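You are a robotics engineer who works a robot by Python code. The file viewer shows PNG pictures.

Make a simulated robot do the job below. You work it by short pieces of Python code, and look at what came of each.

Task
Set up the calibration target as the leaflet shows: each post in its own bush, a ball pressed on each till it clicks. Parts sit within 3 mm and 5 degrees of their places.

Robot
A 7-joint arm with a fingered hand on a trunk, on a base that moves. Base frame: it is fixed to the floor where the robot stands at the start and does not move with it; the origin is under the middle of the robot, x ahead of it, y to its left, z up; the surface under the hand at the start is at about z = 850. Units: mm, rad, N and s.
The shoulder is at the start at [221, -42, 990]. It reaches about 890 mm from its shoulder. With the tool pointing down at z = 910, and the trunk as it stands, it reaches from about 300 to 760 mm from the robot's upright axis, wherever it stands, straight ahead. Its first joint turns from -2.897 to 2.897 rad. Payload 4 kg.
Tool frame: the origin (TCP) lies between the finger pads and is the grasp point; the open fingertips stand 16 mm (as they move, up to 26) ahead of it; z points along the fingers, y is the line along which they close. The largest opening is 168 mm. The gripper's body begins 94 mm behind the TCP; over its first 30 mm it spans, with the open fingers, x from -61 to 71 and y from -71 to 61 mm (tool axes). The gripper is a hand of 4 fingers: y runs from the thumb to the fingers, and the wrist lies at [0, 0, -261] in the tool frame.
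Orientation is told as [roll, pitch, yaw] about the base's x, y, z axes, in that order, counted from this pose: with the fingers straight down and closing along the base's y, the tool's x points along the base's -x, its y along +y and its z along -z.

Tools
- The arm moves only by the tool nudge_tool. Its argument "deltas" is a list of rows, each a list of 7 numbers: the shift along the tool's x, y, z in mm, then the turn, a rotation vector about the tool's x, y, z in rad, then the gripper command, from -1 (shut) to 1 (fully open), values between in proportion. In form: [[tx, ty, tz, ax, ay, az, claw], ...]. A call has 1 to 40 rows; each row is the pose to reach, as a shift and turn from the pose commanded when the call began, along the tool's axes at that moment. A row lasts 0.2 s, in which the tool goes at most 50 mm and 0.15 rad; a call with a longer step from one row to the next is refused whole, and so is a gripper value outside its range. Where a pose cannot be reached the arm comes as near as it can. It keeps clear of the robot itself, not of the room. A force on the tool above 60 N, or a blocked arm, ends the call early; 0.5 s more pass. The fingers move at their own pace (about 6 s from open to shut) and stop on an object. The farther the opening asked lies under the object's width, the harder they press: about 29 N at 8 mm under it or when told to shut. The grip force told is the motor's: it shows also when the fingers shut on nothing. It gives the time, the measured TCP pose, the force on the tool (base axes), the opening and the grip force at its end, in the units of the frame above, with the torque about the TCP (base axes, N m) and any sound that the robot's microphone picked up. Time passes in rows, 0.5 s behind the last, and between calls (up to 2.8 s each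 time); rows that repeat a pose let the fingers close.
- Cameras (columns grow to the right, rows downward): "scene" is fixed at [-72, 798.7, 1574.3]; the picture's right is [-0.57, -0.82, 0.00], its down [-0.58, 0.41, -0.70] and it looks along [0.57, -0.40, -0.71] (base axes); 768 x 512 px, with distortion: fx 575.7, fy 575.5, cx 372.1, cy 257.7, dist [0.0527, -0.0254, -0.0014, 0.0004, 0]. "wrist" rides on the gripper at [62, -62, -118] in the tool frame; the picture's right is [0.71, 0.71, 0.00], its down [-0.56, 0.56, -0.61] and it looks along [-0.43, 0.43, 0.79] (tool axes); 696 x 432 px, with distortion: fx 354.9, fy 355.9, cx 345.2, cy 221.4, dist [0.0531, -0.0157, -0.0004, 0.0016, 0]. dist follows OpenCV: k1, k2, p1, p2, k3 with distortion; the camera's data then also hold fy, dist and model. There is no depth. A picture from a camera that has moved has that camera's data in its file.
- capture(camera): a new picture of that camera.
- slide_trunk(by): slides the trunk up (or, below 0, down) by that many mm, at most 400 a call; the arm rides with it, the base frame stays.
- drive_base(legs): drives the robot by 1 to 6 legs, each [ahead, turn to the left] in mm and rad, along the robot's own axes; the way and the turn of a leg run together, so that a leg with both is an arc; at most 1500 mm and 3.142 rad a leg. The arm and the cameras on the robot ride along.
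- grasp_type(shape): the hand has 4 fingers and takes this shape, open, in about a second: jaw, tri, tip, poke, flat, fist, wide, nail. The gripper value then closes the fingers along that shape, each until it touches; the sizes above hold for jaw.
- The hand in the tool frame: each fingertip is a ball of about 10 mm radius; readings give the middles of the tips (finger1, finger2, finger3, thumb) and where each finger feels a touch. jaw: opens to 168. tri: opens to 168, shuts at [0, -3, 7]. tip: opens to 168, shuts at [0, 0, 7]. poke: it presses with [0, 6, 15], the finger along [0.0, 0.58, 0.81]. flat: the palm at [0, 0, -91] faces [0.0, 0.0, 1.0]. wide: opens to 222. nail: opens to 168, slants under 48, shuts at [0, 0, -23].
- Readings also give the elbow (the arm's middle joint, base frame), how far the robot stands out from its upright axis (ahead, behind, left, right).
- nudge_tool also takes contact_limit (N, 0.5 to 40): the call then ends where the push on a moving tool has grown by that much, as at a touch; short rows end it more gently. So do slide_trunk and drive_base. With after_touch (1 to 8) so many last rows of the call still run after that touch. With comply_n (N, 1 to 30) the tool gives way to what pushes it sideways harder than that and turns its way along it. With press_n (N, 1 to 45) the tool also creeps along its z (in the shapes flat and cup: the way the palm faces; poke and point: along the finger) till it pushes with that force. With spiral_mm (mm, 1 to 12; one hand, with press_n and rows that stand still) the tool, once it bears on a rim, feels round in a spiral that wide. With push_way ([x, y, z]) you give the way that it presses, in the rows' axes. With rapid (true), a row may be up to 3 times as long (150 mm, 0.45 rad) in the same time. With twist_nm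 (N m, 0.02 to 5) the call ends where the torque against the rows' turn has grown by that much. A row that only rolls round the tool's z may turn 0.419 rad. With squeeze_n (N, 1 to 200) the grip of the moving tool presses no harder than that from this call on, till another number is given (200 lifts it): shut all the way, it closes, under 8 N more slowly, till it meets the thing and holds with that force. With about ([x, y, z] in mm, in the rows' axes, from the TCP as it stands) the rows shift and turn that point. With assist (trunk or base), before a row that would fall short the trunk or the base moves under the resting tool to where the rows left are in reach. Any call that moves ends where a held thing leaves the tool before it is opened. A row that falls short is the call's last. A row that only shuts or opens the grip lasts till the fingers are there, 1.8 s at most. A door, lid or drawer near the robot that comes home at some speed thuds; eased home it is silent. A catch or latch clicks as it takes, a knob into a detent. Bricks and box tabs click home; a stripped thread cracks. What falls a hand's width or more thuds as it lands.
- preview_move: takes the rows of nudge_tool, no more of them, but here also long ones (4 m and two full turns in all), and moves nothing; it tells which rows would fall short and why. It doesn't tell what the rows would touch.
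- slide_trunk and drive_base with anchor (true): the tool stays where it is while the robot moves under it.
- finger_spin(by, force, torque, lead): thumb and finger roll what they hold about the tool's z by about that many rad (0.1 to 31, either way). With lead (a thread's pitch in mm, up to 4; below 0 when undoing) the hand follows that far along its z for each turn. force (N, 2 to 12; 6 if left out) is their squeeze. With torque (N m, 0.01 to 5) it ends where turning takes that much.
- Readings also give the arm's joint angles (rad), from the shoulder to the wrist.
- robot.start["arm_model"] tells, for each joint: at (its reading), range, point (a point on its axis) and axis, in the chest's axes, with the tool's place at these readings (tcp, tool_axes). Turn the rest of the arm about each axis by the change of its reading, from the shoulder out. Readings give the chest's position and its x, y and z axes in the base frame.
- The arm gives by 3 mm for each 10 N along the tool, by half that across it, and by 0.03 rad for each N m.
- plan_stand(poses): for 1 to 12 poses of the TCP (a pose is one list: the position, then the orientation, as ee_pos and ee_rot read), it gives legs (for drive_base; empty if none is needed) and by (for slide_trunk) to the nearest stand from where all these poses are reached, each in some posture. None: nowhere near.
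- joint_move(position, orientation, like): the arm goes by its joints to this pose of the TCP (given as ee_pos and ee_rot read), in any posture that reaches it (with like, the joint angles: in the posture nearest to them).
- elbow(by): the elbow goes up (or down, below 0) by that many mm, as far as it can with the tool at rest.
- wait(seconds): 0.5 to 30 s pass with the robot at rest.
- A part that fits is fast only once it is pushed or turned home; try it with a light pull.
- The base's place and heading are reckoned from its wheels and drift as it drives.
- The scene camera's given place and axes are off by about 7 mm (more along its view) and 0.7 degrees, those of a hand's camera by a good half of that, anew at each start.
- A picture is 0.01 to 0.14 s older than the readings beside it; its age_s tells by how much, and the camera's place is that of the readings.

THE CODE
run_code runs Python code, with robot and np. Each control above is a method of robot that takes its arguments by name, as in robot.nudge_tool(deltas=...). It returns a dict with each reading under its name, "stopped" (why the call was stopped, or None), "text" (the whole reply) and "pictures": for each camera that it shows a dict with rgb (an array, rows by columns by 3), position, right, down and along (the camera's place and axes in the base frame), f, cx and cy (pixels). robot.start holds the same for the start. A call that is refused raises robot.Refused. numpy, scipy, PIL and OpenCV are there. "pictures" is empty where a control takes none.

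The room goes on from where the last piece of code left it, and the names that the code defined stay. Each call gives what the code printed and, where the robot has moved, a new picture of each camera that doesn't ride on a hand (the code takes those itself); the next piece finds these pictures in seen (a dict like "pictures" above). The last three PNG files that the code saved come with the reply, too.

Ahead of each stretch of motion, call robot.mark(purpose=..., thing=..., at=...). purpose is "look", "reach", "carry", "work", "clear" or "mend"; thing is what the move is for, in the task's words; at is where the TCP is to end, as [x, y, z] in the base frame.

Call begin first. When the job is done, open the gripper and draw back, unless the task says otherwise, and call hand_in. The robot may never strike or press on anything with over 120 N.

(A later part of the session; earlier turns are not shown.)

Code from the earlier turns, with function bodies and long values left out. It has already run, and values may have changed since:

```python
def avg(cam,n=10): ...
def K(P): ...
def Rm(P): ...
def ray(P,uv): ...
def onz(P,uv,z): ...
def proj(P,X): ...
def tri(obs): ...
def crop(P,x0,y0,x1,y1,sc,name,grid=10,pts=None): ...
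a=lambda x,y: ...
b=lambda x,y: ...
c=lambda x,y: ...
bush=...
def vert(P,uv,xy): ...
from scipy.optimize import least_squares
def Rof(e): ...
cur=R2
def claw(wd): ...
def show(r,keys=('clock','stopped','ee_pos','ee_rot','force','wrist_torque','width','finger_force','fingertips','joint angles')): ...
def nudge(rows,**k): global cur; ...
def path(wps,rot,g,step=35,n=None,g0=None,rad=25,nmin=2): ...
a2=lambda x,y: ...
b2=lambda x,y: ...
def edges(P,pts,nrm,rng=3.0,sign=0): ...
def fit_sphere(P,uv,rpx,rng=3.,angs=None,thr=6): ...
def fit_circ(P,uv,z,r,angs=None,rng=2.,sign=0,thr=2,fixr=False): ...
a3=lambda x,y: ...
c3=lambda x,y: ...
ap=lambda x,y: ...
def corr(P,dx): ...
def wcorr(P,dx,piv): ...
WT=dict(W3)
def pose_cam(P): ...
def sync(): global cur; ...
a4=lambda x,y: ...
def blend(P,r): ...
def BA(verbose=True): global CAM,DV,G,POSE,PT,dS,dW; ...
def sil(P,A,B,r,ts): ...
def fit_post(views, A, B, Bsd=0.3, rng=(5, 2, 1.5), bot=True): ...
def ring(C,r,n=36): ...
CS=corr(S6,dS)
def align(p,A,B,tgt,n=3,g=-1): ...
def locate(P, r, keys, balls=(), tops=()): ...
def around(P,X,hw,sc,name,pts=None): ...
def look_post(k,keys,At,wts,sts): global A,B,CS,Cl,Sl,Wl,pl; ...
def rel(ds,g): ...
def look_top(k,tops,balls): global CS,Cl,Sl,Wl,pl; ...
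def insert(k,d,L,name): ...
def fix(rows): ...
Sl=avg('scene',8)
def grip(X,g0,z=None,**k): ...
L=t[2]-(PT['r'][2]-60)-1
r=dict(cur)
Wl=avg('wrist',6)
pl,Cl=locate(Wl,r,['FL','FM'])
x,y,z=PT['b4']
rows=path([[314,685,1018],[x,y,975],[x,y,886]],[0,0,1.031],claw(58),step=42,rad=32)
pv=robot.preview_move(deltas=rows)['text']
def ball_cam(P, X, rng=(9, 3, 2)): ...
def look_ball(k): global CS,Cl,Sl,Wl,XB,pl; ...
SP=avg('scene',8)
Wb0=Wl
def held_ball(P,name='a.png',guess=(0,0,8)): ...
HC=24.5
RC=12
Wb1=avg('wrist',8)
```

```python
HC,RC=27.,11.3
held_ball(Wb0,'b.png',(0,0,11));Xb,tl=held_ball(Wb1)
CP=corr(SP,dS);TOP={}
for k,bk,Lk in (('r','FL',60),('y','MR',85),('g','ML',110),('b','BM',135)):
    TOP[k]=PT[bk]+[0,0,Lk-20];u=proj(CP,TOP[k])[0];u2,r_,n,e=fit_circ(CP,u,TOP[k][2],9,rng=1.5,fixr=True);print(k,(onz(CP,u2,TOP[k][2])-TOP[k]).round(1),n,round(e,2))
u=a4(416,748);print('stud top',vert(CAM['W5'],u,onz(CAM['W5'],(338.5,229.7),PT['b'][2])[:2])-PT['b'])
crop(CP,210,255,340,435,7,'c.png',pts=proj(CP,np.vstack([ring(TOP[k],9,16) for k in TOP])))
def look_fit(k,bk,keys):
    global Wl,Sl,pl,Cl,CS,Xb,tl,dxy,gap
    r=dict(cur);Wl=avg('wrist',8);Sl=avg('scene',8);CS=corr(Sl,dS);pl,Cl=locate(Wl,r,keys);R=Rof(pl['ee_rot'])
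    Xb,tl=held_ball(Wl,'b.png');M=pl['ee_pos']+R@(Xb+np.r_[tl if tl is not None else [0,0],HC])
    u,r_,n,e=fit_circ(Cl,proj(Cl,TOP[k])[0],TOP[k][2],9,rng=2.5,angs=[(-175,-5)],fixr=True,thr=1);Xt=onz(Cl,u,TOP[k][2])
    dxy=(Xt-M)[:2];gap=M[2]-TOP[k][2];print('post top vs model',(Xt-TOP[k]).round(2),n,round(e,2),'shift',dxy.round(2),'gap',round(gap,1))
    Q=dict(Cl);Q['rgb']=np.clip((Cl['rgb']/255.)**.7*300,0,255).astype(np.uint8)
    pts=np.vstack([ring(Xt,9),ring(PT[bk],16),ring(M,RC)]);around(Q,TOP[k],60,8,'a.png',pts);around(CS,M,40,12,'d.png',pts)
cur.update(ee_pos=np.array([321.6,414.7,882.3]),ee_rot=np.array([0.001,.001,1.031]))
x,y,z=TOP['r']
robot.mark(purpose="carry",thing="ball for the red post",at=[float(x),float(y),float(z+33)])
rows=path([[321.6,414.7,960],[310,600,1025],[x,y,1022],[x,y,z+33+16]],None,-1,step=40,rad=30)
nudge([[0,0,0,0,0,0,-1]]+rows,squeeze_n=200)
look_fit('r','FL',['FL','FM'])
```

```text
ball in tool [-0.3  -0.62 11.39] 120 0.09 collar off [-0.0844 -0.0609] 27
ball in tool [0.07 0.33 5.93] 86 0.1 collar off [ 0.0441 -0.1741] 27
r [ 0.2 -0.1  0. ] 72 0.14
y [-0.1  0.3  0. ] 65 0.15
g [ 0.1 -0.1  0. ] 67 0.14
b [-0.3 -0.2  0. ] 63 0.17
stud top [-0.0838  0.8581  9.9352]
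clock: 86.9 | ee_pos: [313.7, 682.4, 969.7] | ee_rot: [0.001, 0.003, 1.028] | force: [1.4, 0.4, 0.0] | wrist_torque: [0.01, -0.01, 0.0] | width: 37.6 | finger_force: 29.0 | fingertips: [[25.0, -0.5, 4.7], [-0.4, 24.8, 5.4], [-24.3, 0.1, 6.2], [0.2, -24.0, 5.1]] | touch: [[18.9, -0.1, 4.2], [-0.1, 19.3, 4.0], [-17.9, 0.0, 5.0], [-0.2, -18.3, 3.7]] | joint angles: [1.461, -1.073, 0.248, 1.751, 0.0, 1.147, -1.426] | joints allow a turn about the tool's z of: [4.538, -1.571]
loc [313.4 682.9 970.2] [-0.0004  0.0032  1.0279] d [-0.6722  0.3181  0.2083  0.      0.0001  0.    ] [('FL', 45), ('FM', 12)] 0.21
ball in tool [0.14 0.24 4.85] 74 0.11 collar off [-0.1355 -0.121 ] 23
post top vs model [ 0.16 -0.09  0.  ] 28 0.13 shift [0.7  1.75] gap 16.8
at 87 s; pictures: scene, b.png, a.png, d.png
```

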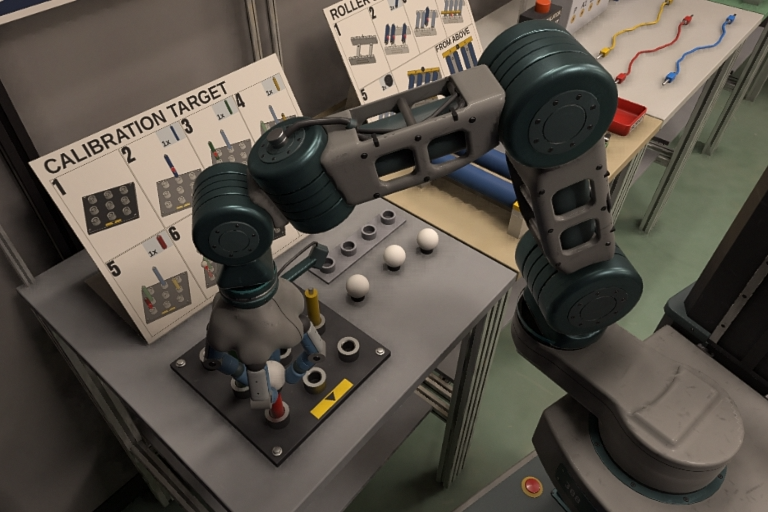

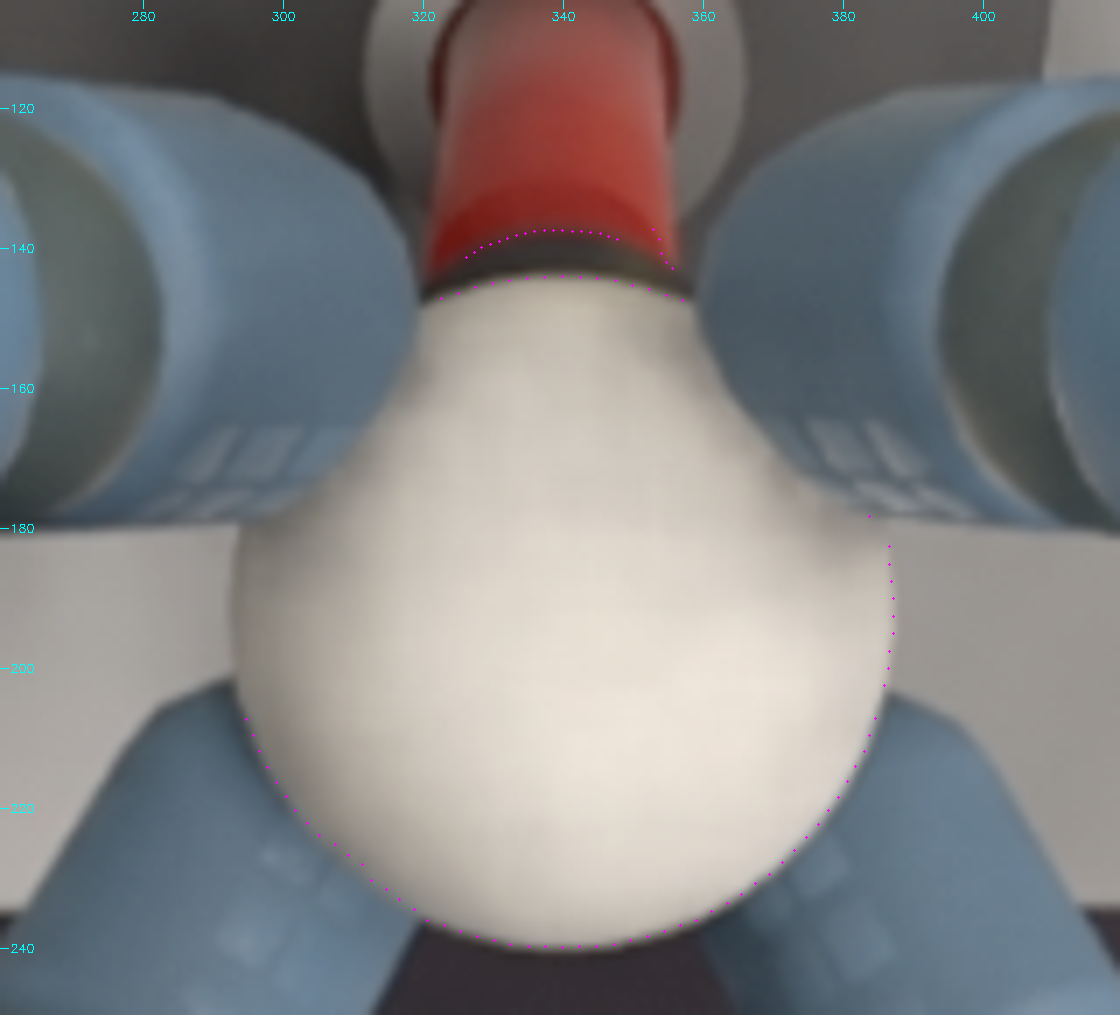

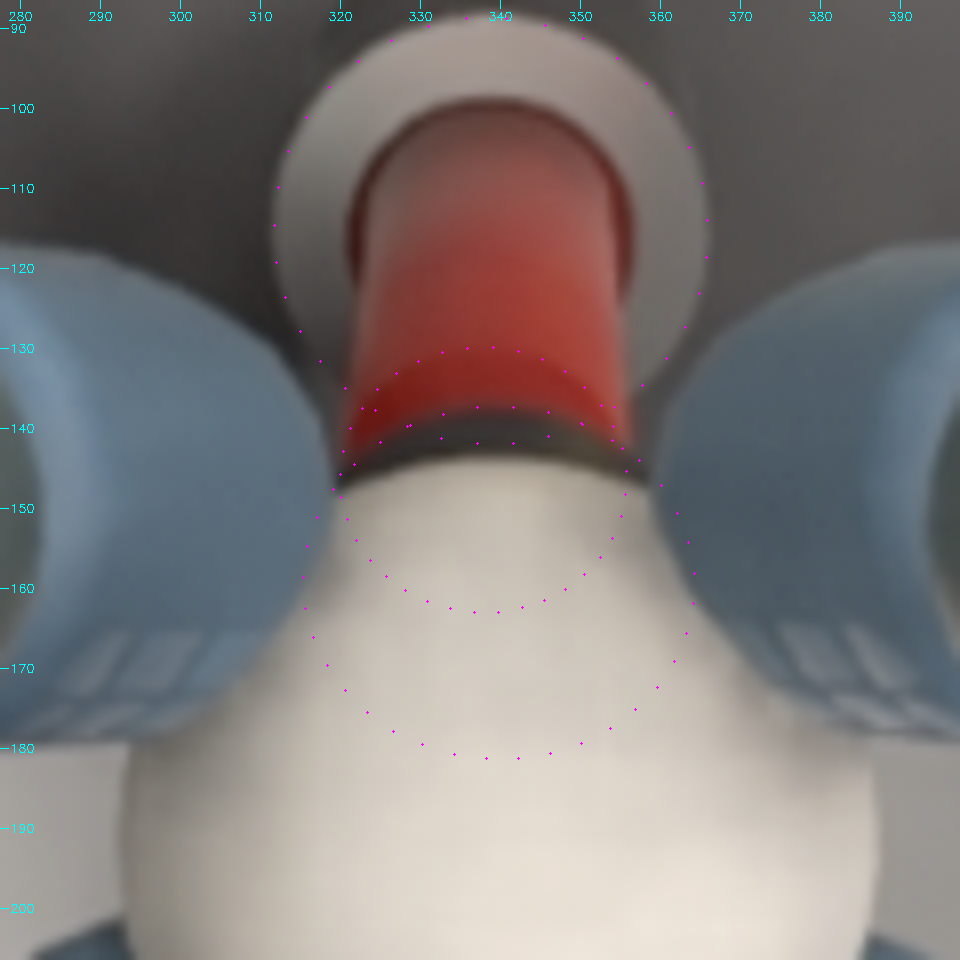

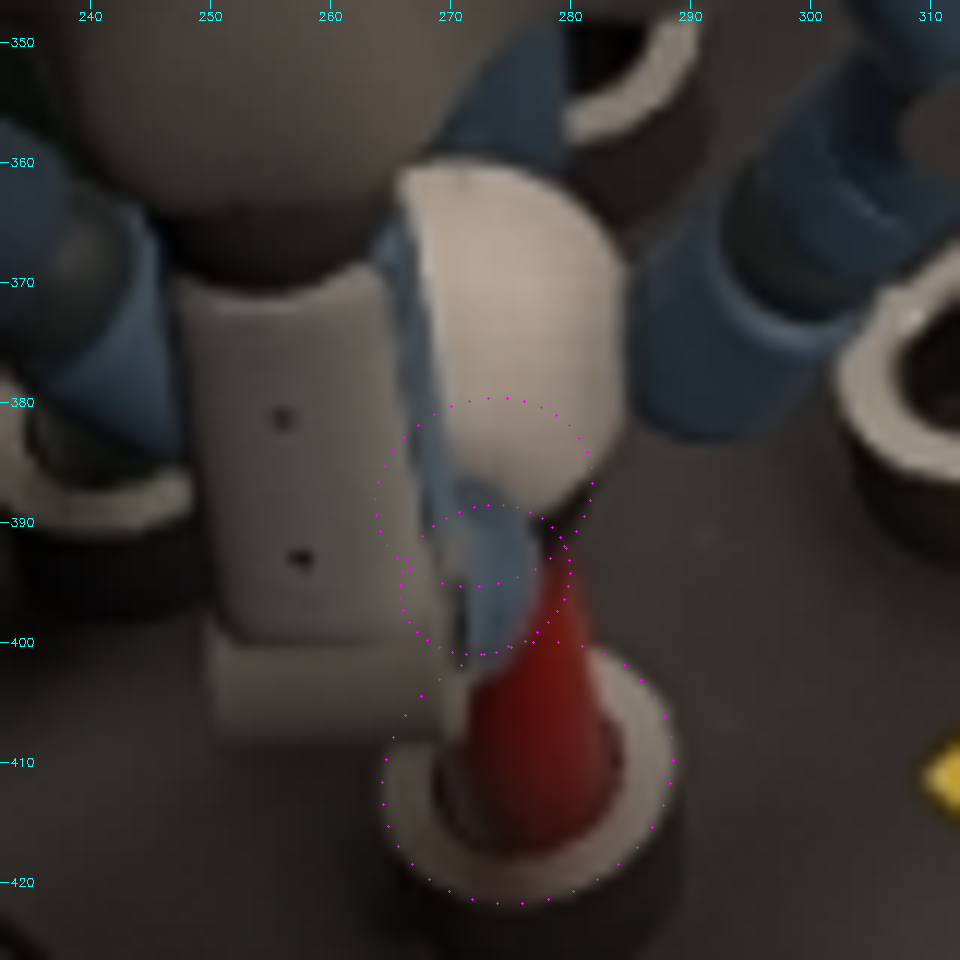

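View /workdir/runs/start0/c.png

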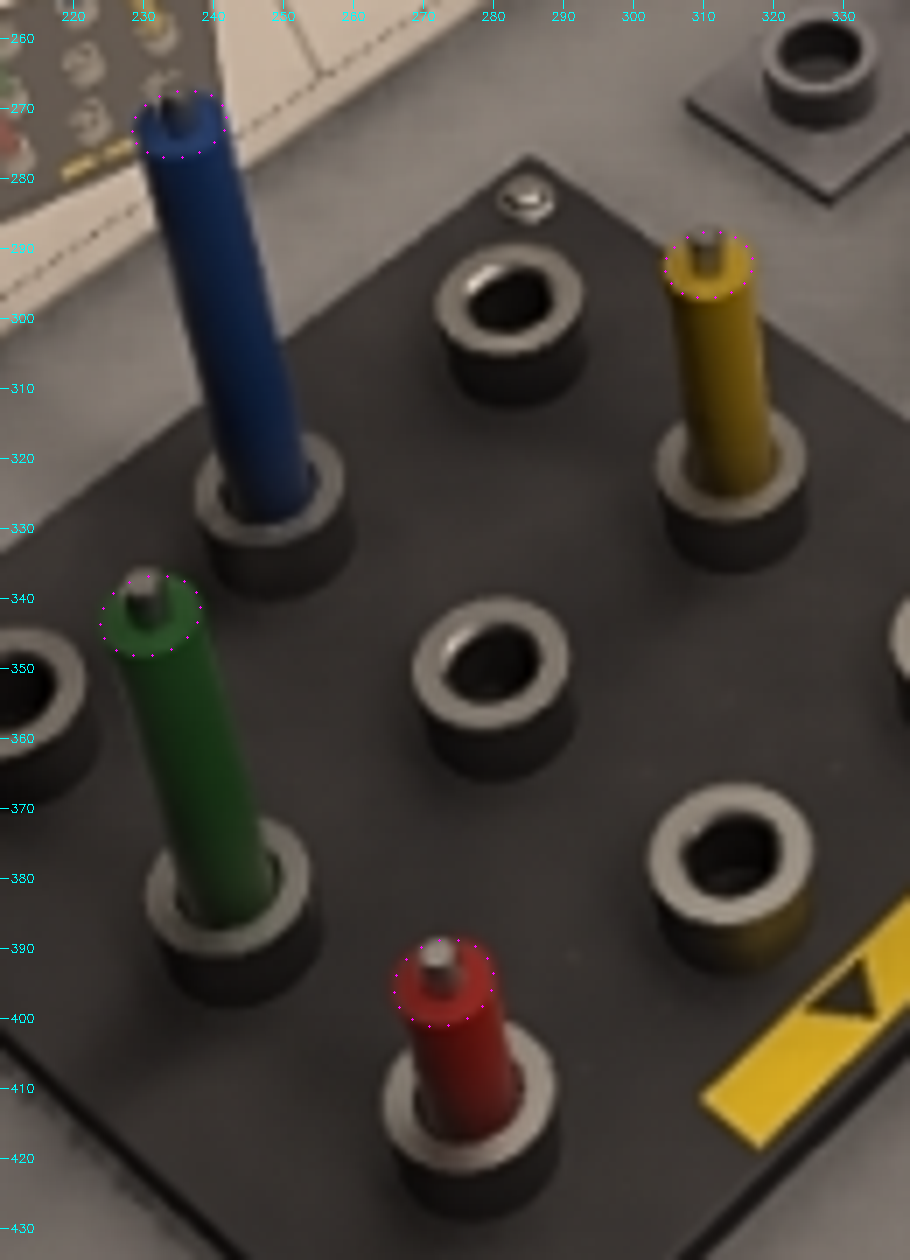

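```python
def seat(k,name,lim=8):
    robot.mark(purpose="work",thing=name,at=[float(TOP[k][0]),float(TOP[k][1]),float(TOP[k][2]+HC+Xb[2])])
    cur.update(pl);h0=gap-10;d=dxy
    ds=[[d[0]*.7,d[1]*.7,-h0*.15],[d[0],d[1],-h0*.4],[d[0],d[1],-h0*.7]]+[[d[0],d[1],-h0-z] for z in (0,1.5,3,4.5,6,7.5,9,10.5,12,13.5,15)]
    nudge(rel(ds,-1),contact_limit=lim);print('gap now',cur['ee_pos'][2]-Xb[2]-HC-TOP[k][2])
def look_seat(k,bk,keys):
    global Wl,Sl,pl,Cl,CS,Xb,gap
    r=dict(cur);Wl=avg('wrist',8);Sl=avg('scene',8);CS=corr(Sl,dS);pl,Cl=locate(Wl,r,keys);R=Rof(pl['ee_rot'])
    Xb,tl=held_ball(Wl,'b.png',guess=Xb);C=pl['ee_pos']+R@Xb;gap=C[2]-HC-TOP[k][2];print('ball vs place',(C-TOP[k]-[0,0,HC]).round(2))
seat('r','ball on the red post');look_seat('r','FL',['FL','FM'])
```

```text
clock: 90.3 | ee_pos: [313.0, 683.5, 953.7] | ee_rot: [0.001, 0.003, 1.028] | force: [-0.5, -0.4, 1.2] | wrist_torque: [-0.03, 0.06, 0.0] | width: 37.6 | finger_force: 29.0 | fingertips: [[25.0, -0.5, 4.7], [-0.4, 24.8, 5.4], [-24.3, 0.1, 6.2], [0.2, -24.0, 5.1]] | touch: [[19.8, 0.6, 3.7], [-0.4, 19.0, 3.6], [-17.9, 0.7, 5.4], [-0.7, -18.0, 4.2]] | joint angles: [1.459, -1.072, 0.276, 1.773, -0.002, 1.096, -1.422] | joints allow a turn about the tool's z of: [4.538, -1.571] | heard: snap | stopped in row 14: the force on the tool changed by as much as was asked; the commanded pose now lies on the row's line, as far along as the tool got
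gap now 0.2762349945062397
loc [313.6 685.6 953.8] [0.0017 0.0033 1.0277] d [ 0.5112  0.5522  0.2045  0.0001 -0.0001  0.    ] [('FL', 35), ('FM', 10)] 0.17
ball in tool [0.01 0.37 5.26] 73 0.17 collar off [-0.1199 -0.2356] 27
ball vs place [-0.58  1.03 -0.02]
at 90 s; pictures: scene, b.png
```

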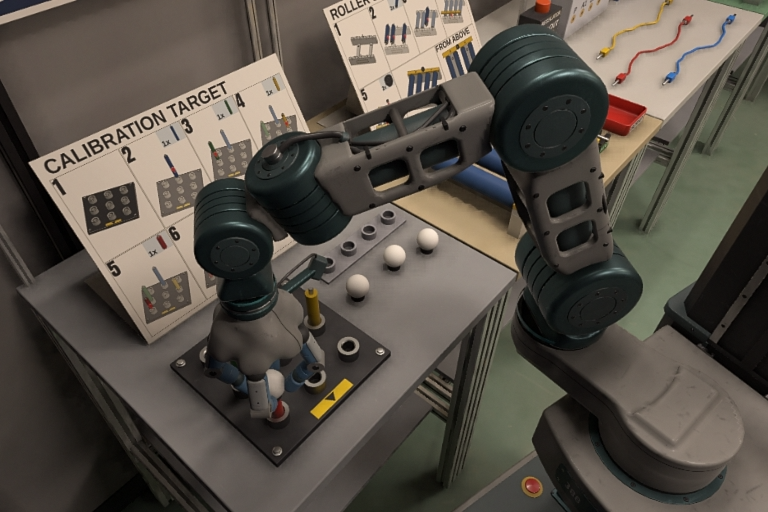

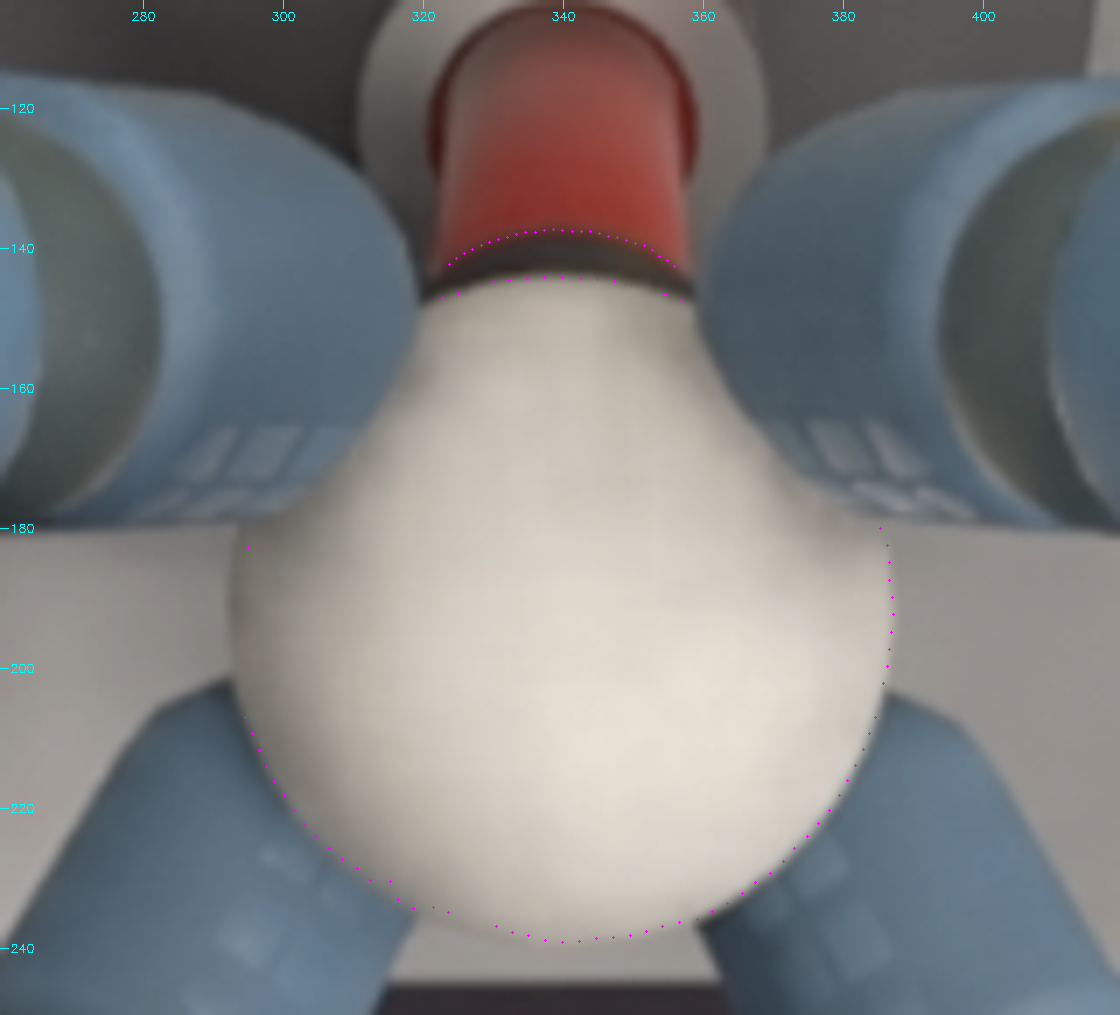

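```python
nudge([[0,0,-z,0,0,0,-1] for z in (1,2,3.5,5,6.5,8,8,8)],contact_limit=4)
look_seat('r','FL',['FL','FM'])
around(CS,TOP['r'],40,12,'d.png')
```

```text
clock: 92.0 | ee_pos: [314.1, 685.3, 960.8] | ee_rot: [0.001, 0.003, 1.028] | force: [-0.6, -0.1, -0.7] | mean force: [-0.93, 0.09, -0.96] | wrist_torque: [-0.04, 0.03, 0.0] | width: 37.6 | finger_force: 29.1 | fingertips: [[25.0, -0.5, 4.7], [-0.4, 24.8, 5.4], [-23.9, -0.4, 5.4], [0.2, -24.0, 5.1]] | touch: [[18.8, 0.0, 3.8], [-0.3, 19.6, 4.3], [-17.7, 0.2, 4.9], [0.7, -18.4, 4.6]] | joint angles: [1.456, -1.065, 0.264, 1.763, -0.002, 1.119, -1.424] | joints allow a turn about the tool's z of: [4.538, -1.571]
loc [314.  685.3 961. ] [0.0003 0.0028 1.0282] d [-0.3449 -0.1677  0.11   -0.      0.0001  0.    ] [('FL', 44), ('FM', 10)] 0.04
ball in tool [0.12 0.17 4.88] 71 0.15 collar off [-0.1247 -0.1204] 27
ball vs place [-0.02  0.58  7.56]
at 92 s; pictures: scene, b.png, d.png
```

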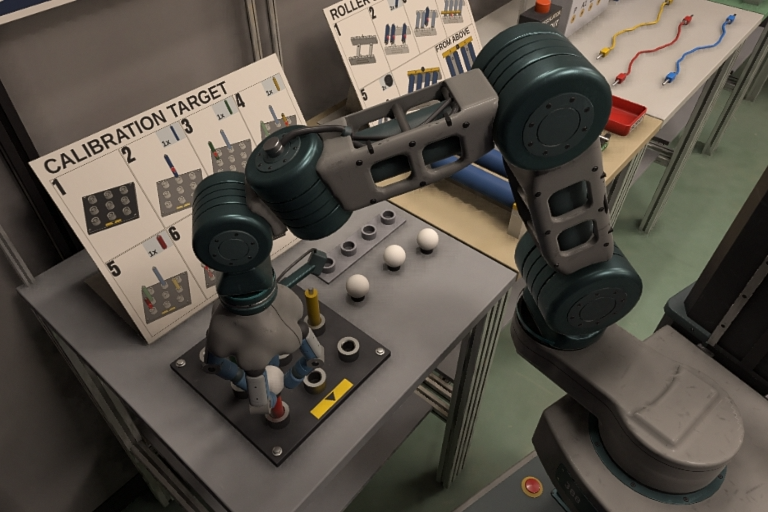

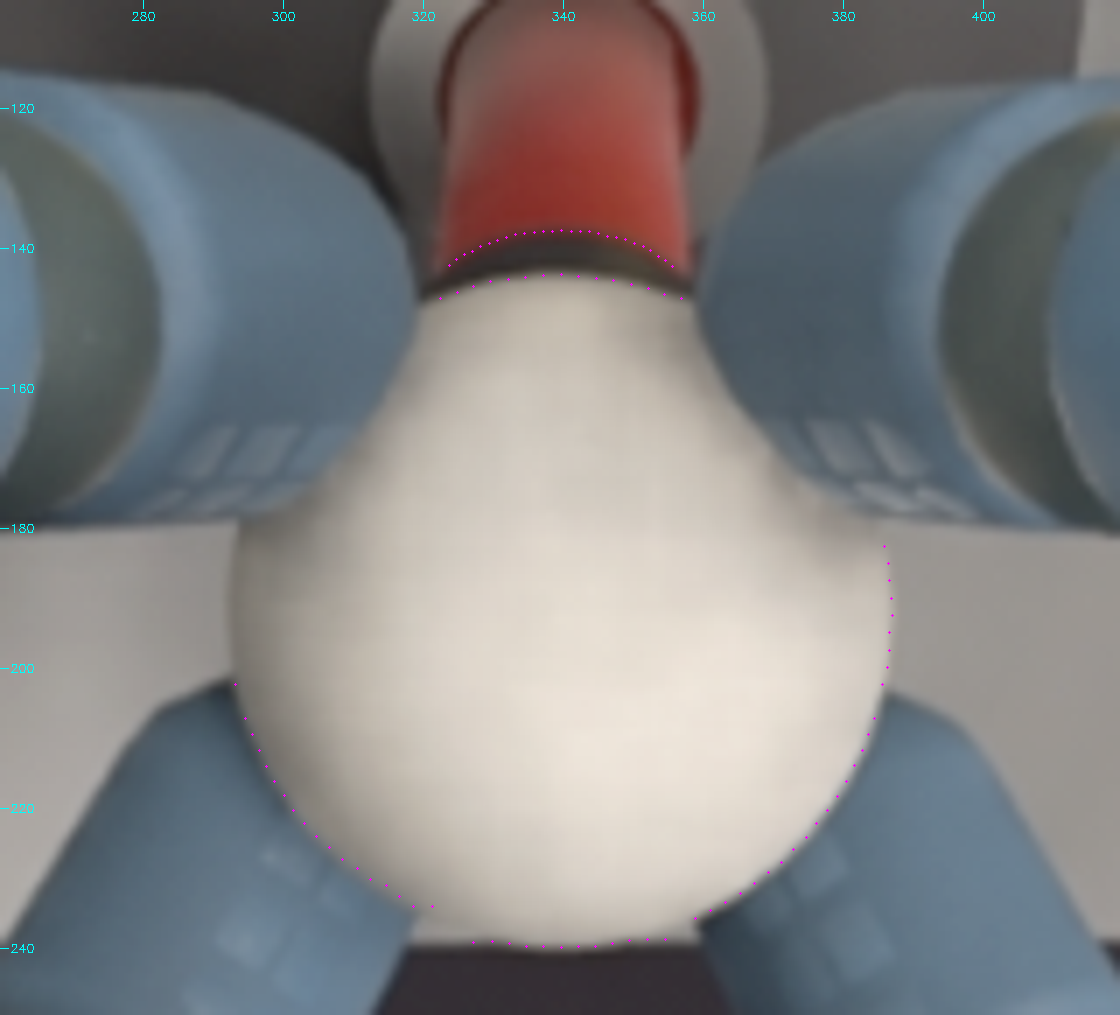

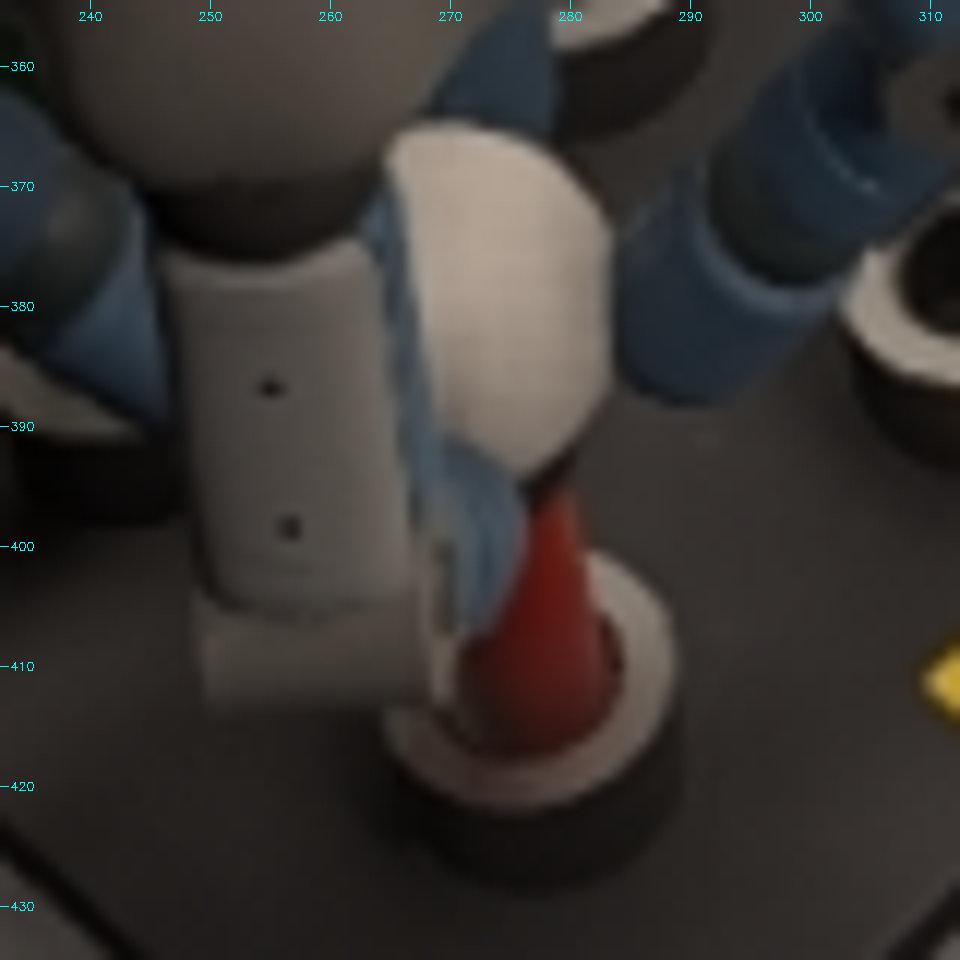

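```python
nudge([[0,0,z,0,0,0,-1] for z in (3,6,8,10,11.5,13,14.5,16)],contact_limit=16)
look_seat('r','FL',['FL','FM'])
```

```text
clock: 94.4 | ee_pos: [313.7, 685.9, 952.2] | ee_rot: [0.001, 0.003, 1.028] | force: [0.0, 0.1, 2.7] | wrist_torque: [-0.02, 0.05, -0.01] | width: 37.6 | finger_force: 28.6 | fingertips: [[25.0, -0.5, 4.7], [-0.4, 24.8, 5.4], [-23.9, -0.4, 5.4], [0.2, -24.0, 5.1]] | touch: [[19.5, -0.4, 4.5], [-0.4, 19.6, 3.8], [-18.1, -0.6, 4.2], [0.2, -18.0, 4.5]] | joint angles: [1.454, -1.063, 0.272, 1.778, -0.003, 1.094, -1.426] | joints allow a turn about the tool's z of: [4.538, -1.571] | stopped in row 8: the force on the tool changed by as much as was asked; the commanded pose now lies on the row's line, as far along as the tool got
loc [314.2 684.9 953. ] [0.0006 0.0022 1.0276] d [-0.4523 -1.169   0.1183 -0.0001  0.0001 -0.    ] [('FL', 33), ('FM', 12)] 0.25
ball in tool [0.04 0.27 5.15] 71 0.17 collar off [-0.1609 -0.0034] 27
ball vs place [ 0.14  0.31 -0.69]
at 94 s; pictures: scene, b.png
```

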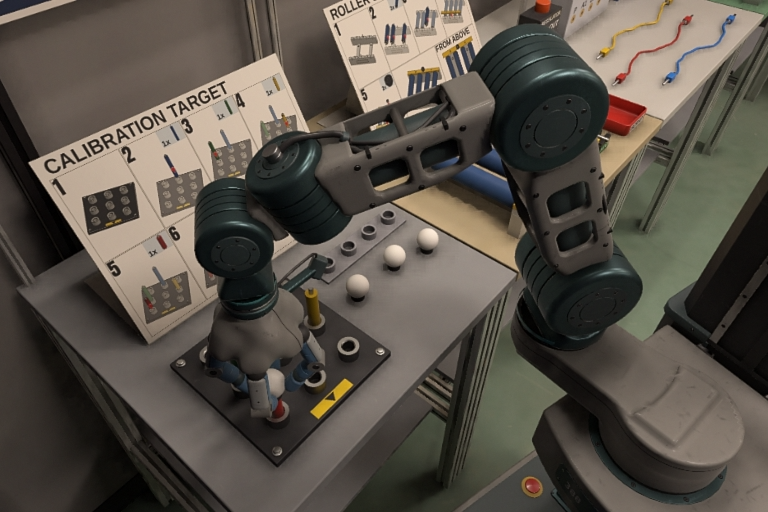

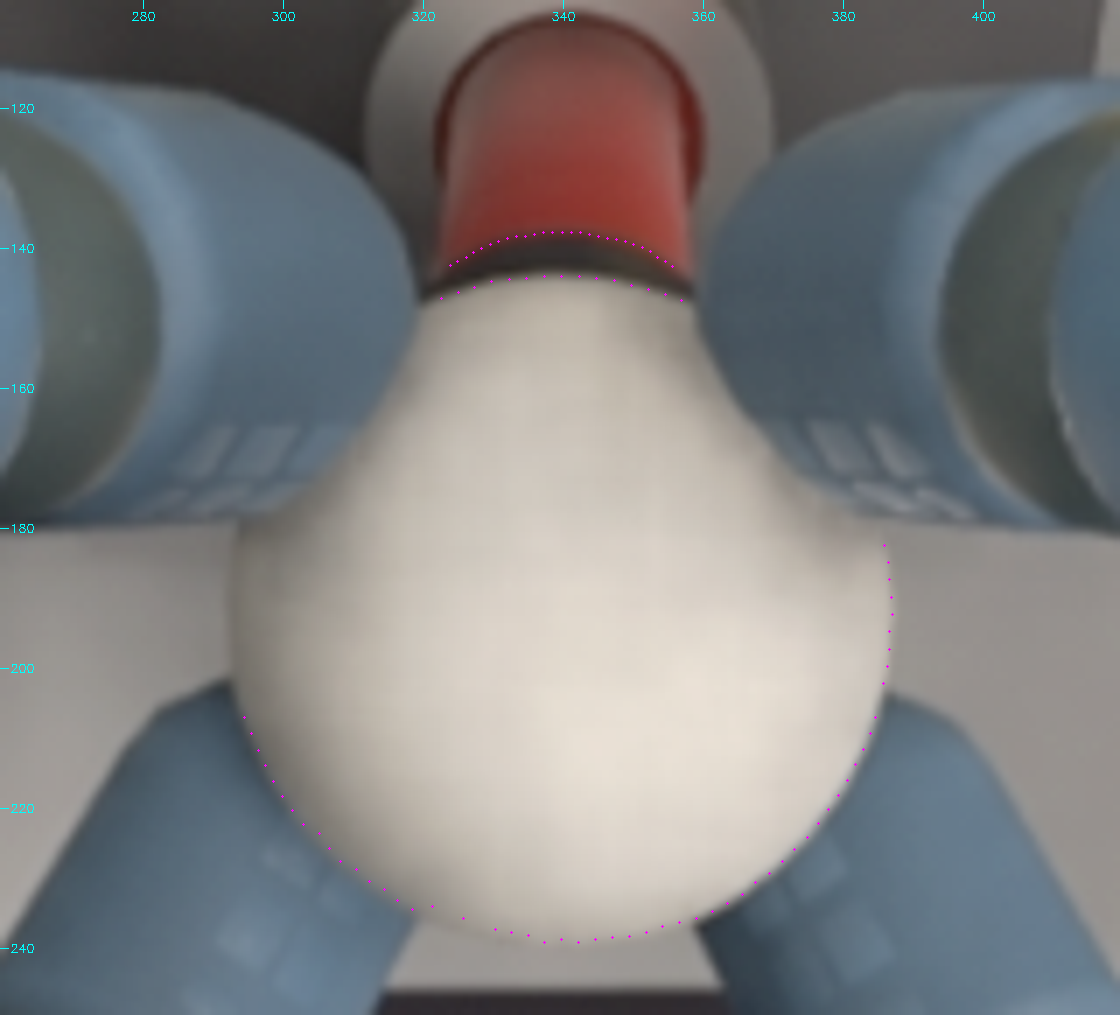

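```python
def to_ball(k_from,name,k,zup,via=(),zh=990):
    p=pl['ee_pos'].copy()
    robot.mark(purpose="clear",thing=name,at=[float(p[0]),float(p[1]),float(zup)])
    nudge([[0,0,0,0,0,0,claw(58)]])
    assert cur['finger_force']<2 and min(np.hypot(f[0],f[1]) for f in cur['fingertips'])>31
    cur.update(ee_pos=p-[0,0,.7],ee_rot=np.array([pl['ee_rot'][0],pl['ee_rot'][1],1.031]))
    x,y,z=PT[k]
    robot.mark(purpose="reach",thing="ball",at=[float(x),float(y),884])
    rot=None if np.abs(pl['ee_rot'][:2]).max()<.008 else [0,0,1.031]
    if rot is None: cur.update(ee_rot=np.array([.001,.001,1.031]))
    rows=path([[TOP[k_from][0],TOP[k_from][1],zup]]+list(via)+[[x,y,zh],[x,y,885]],rot,claw(58),step=42,rad=28)
    pv=robot.preview_move(deltas=rows)['text'];assert 'every row' in pv,pv
    nudge(rows);look_ball(k)
to_ball('r','ball on the red post','b3',1020,via=[[360,590,1015]],zh=995)
```

```text
clock: 95.8 | ee_pos: [314.9, 684.3, 951.8] | ee_rot: [0.001, 0.003, 1.028] | force: [0.3, 0.1, 0.2] | mean force: [0.02, 0.18, 1.23] | wrist_torque: [-0.03, 0.01, 0.05] | width: 58.1 | finger_force: 0.1 | fingertips: [[37.9, 0.0, 5.4], [0.5, 38.3, 6.2], [-38.6, 0.1, 7.4], [-0.1, -39.3, 7.2]] | joint angles: [1.456, -1.065, 0.274, 1.78, 0.0, 1.091, -1.428] | joints allow a turn about the tool's z of: [4.538, -1.571]
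clock: 99.2 | ee_pos: [442.5, 470.8, 883.9] | ee_rot: [0.003, 0.002, 1.029] | force: [-0.5, 0.5, -0.4] | wrist_torque: [0.01, 0.02, 0.01] | width: 58.1 | finger_force: 0.1 | fingertips: [[37.9, 0.0, 5.4], [0.5, 38.3, 6.2], [-38.6, 0.1, 7.4], [-0.1, -39.3, 7.2]] | joint angles: [1.88, -0.937, 0.295, 2.018, -0.003, 0.833, -1.977] | joints allow a turn about the tool's z of: [5.236, -1.047]
pose [442.7 470.6 884.5] [0.0042 0.0015 1.0297] ball by size [-0.   0.1 -8.5] by height [ 0.1 -0.2 -8. ] model [-0.9  0.5 -8. ] 119 0.11
at 99 s; pictures: scene, a.png, b.png
```

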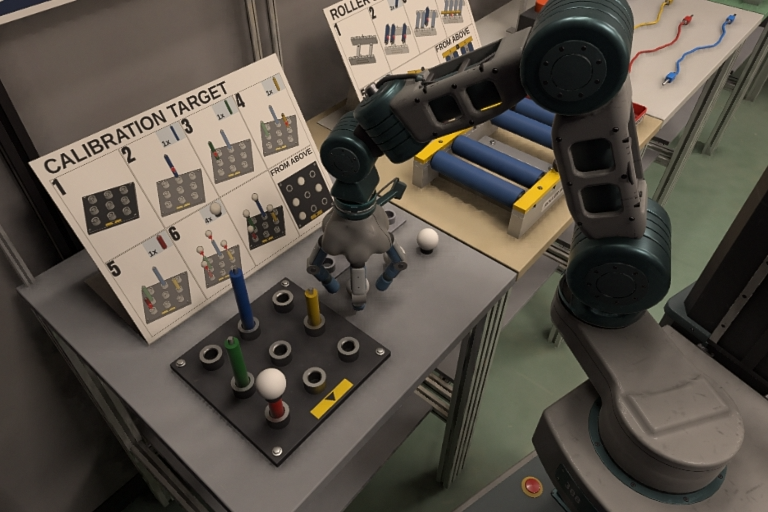

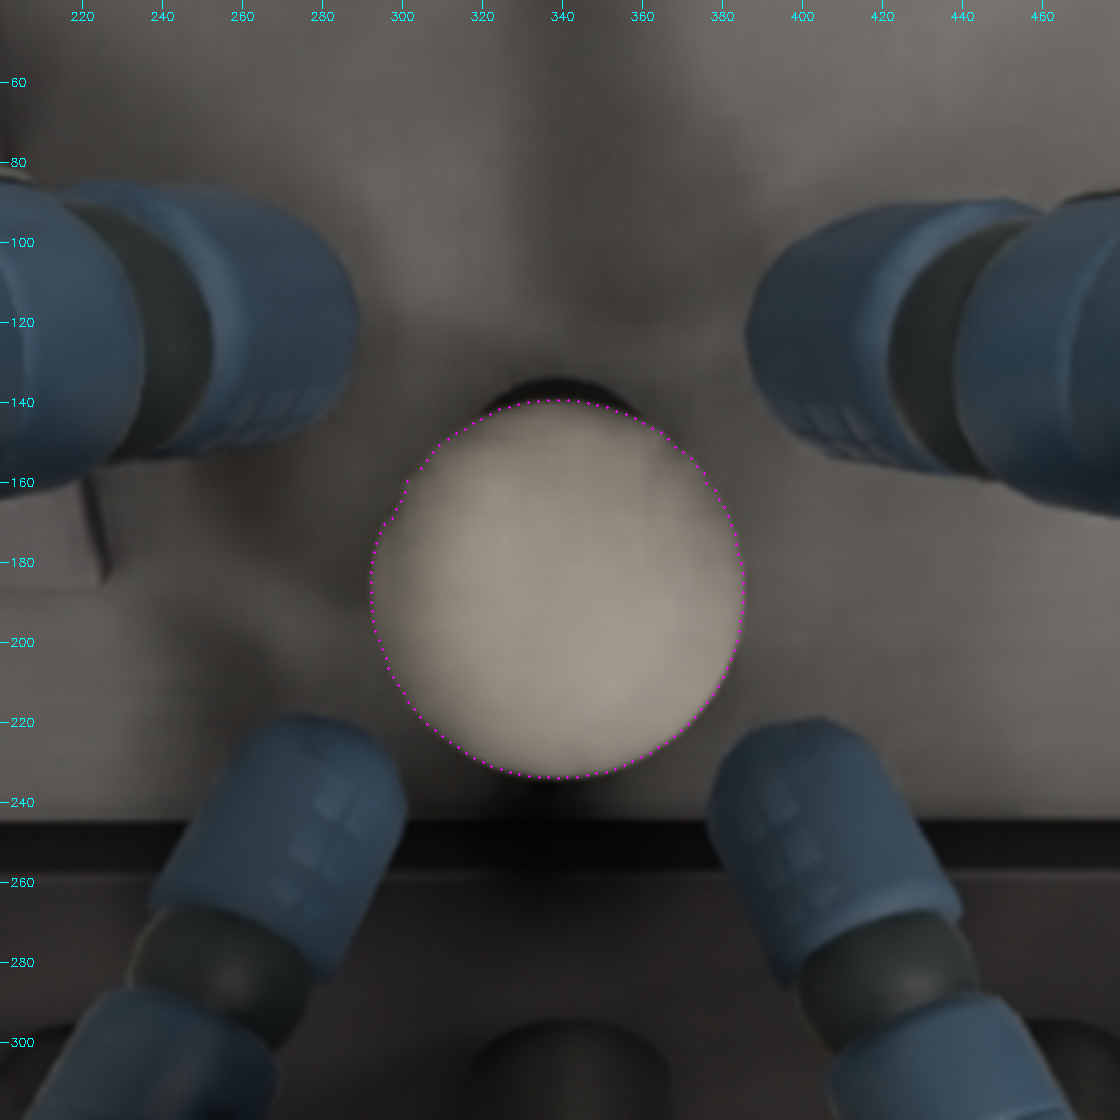

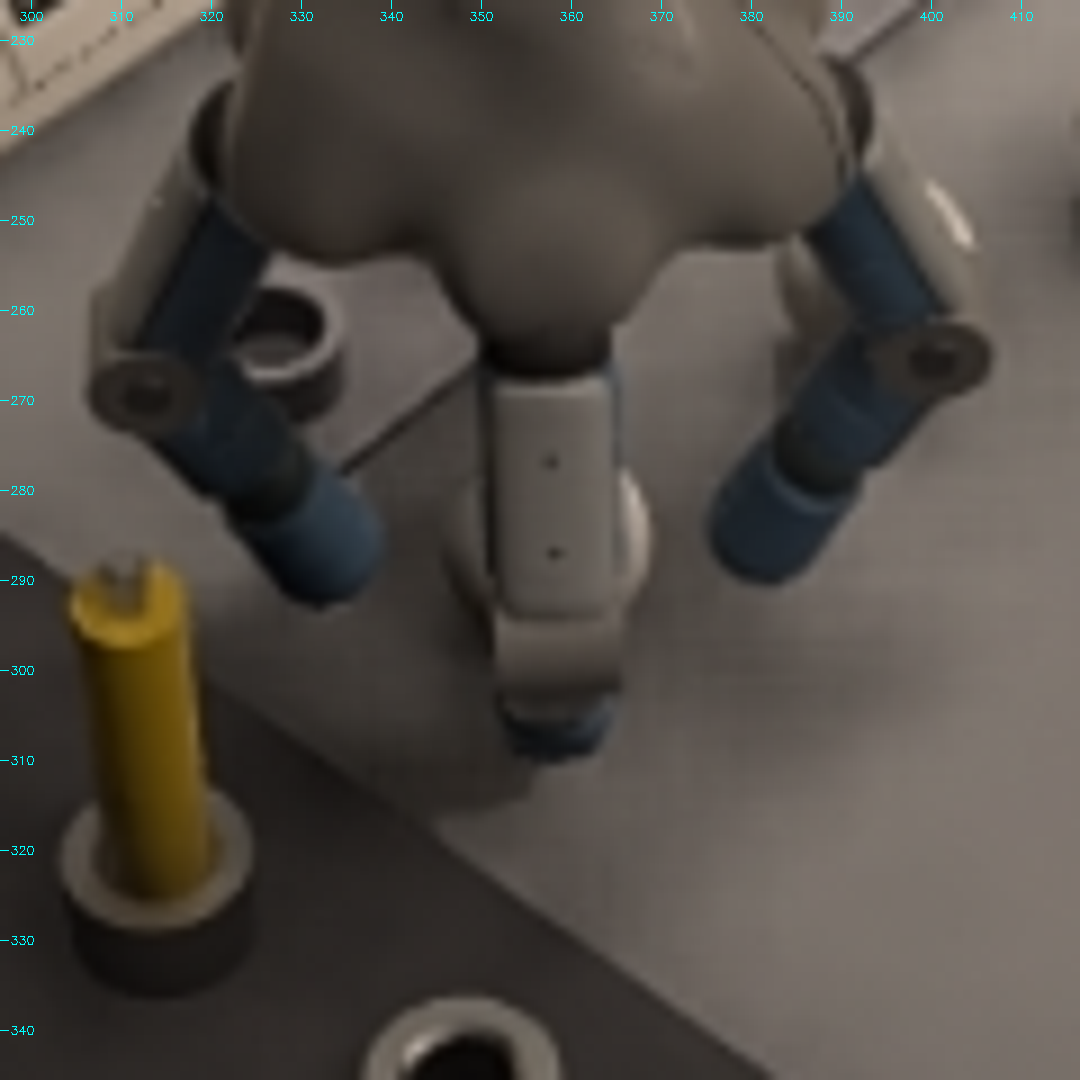

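```python
def take_ball(k,bk,keys,name,wps):
    global Xb
    dz=pl['ee_pos'][2]-XB[2]
    t=grip(XB,58,z=(None if 5.5<dz<8.6 else XB[2]+7.5),squeeze_n=7)
    assert 34<cur['width']<41
    Xb,tl=held_ball(avg('wrist',6),'b.png');assert tl is not None and np.linalg.norm(tl)<1.5
    x,y,z=TOP[k]
    robot.mark(purpose="carry",thing=name,at=[float(x),float(y),float(z+HC+Xb[2])])
    rows=path([[t[0],t[1],wps[0]]]+list(wps[1:-1])+[[x,y,wps[-1]],[x,y,z+HC+Xb[2]+16]],None,-1,step=40,rad=26)
    pv=robot.preview_move(deltas=rows)['text'];assert 'every row' in pv,pv
    nudge([[0,0,0,0,0,0,-1]]+rows,squeeze_n=200)
    look_fit(k,bk,keys)
take_ball('y','MR',['MR','FR','BR'],'ball for the yellow post',[1022,1020])
```

```text
clock: 101.3 | ee_pos: [442.5, 470.5, 883.9] | ee_rot: [0.003, 0.002, 1.029] | force: [-0.1, 1.1, 0.1] | mean force: [0.03, -0.07, 0.07] | wrist_torque: [0.0, 0.01, -0.02] | width: 32.4 | finger_force: 5.1 | fingertips: [[27.4, 0.0, 6.3], [0.5, 29.3, 6.5], [-26.2, 0.3, 7.0], [-0.5, -23.0, 6.8]] | touch: [[19.3, 0.7, 6.1], [2.2, 22.6, 6.4], [-17.5, 1.2, 5.6], [-0.4, -15.9, 6.4]] | joint angles: [1.88, -0.937, 0.293, 2.018, -0.005, 0.833, -1.977] | joints allow a turn about the tool's z of: [5.236, -1.047]
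Traceback (most recent call last):
  File "code42", line 14, in <module>
    take_ball('y','MR',['MR','FR','BR'],'ball for the yellow post',[1022,1020])
    ~~~~~~~~~^^^^^^^^^^^^^^^^^^^^^^^^^^^^^^^^^^^^^^^^^^^^^^^^^^^^^^^^^^^^^^^^^^
  File "code42", line 6, in take_ball
    assert 34<cur['width']<41
           ^^^^^^^^^^^^^^^^^^
AssertionError
at 101 s; pictures: scene
```

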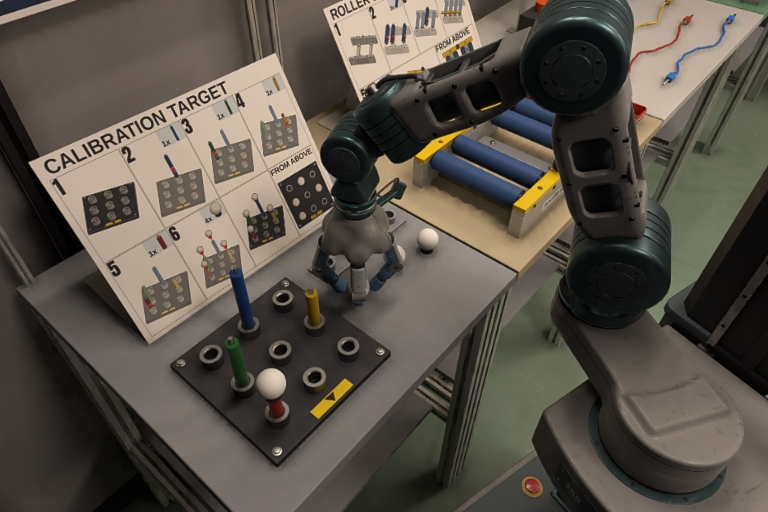

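```python
Xb,tl=held_ball(avg('wrist',8),'b.png',guess=(.8,3,8))
```

```text
ball in tool [0.37 2.58 7.89] 86 0.09 collar off [-0.2239 -0.5762] 27
at 101 s; pictures: b.png
```

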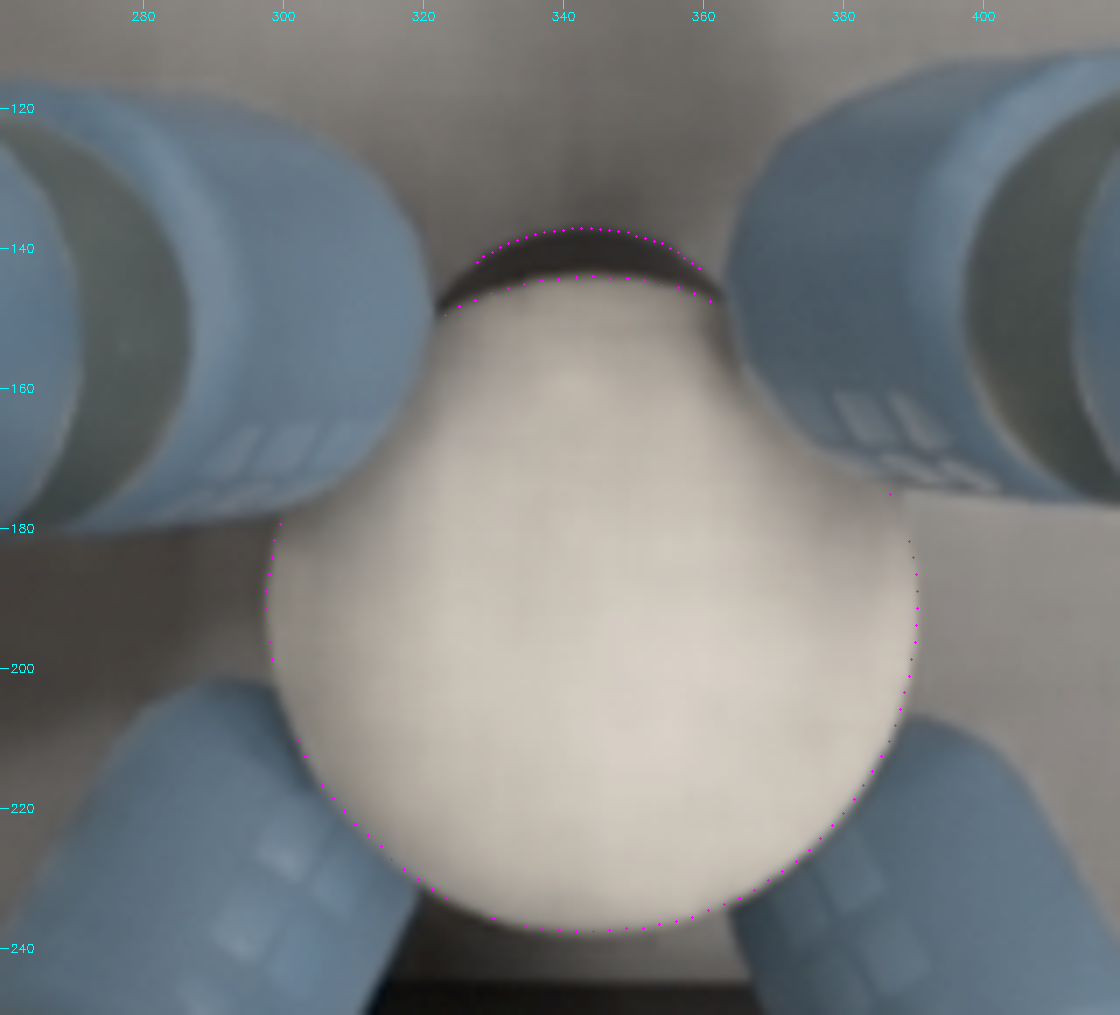

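```python
def carry_ball(k,bk,keys,name,wps):
    t=np.array(cur['ee_pos']);o=Rof(cur['ee_rot'])@Xb;x,y,z=TOP[k];x-=o[0];y-=o[1]
    robot.mark(purpose="carry",thing=name,at=[float(x),float(y),float(z+HC+Xb[2])])
    rows=path([[t[0],t[1],wps[0]]]+list(wps[1:-1])+[[x,y,wps[-1]],[x,y,z+HC+Xb[2]+15.5]],None,-1,step=40,rad=26)
    pv=robot.preview_move(deltas=rows)['text'];assert 'every row' in pv,pv
    nudge([[0,0,0,0,0,0,-1]]+rows,squeeze_n=200)
    look_fit(k,bk,keys)
carry_ball('y','MR',['MR','FR','BR'],'ball for the yellow post',[1022,1020])
```

```text
clock: 104.0 | ee_pos: [418.1, 566.1, 995.1] | ee_rot: [0.003, 0.002, 1.029] | force: [-0.3, -0.5, -1.1] | wrist_torque: [0.01, -0.01, -0.02] | width: 33.2 | finger_force: 20.2 | fingertips: [[26.1, -0.1, 5.3], [-0.2, 28.1, 5.6], [-23.8, -0.4, 6.3], [-0.7, -22.5, 5.9]] | touch: [[19.6, 1.3, 6.3], [0.6, 21.9, 6.6], [-18.5, 2.0, 5.0], [-0.3, -15.6, 4.9]] | joint angles: [1.681, -0.929, 0.18, 1.749, -0.009, 1.215, -1.782] | joints allow a turn about the tool's z of: [5.061, -1.222]
loc [417.4 565.4 995.3] [0.0037 0.0019 1.0288] d [-0.3892 -0.69   -0.3632 -0.0001 -0.      0.0001] [('MR', 46), ('FR', 40), ('BR', 42)] 0.29
ball in tool [0.65 2.66 7.03] 79 0.09 collar off [-0.6725 -1.2103] 26
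post top vs model [-0.07  0.24  0.  ] 30 0.07 shift [0.4  0.42] gap 14.7
at 104 s; pictures: scene, b.png, a.png, d.png
```

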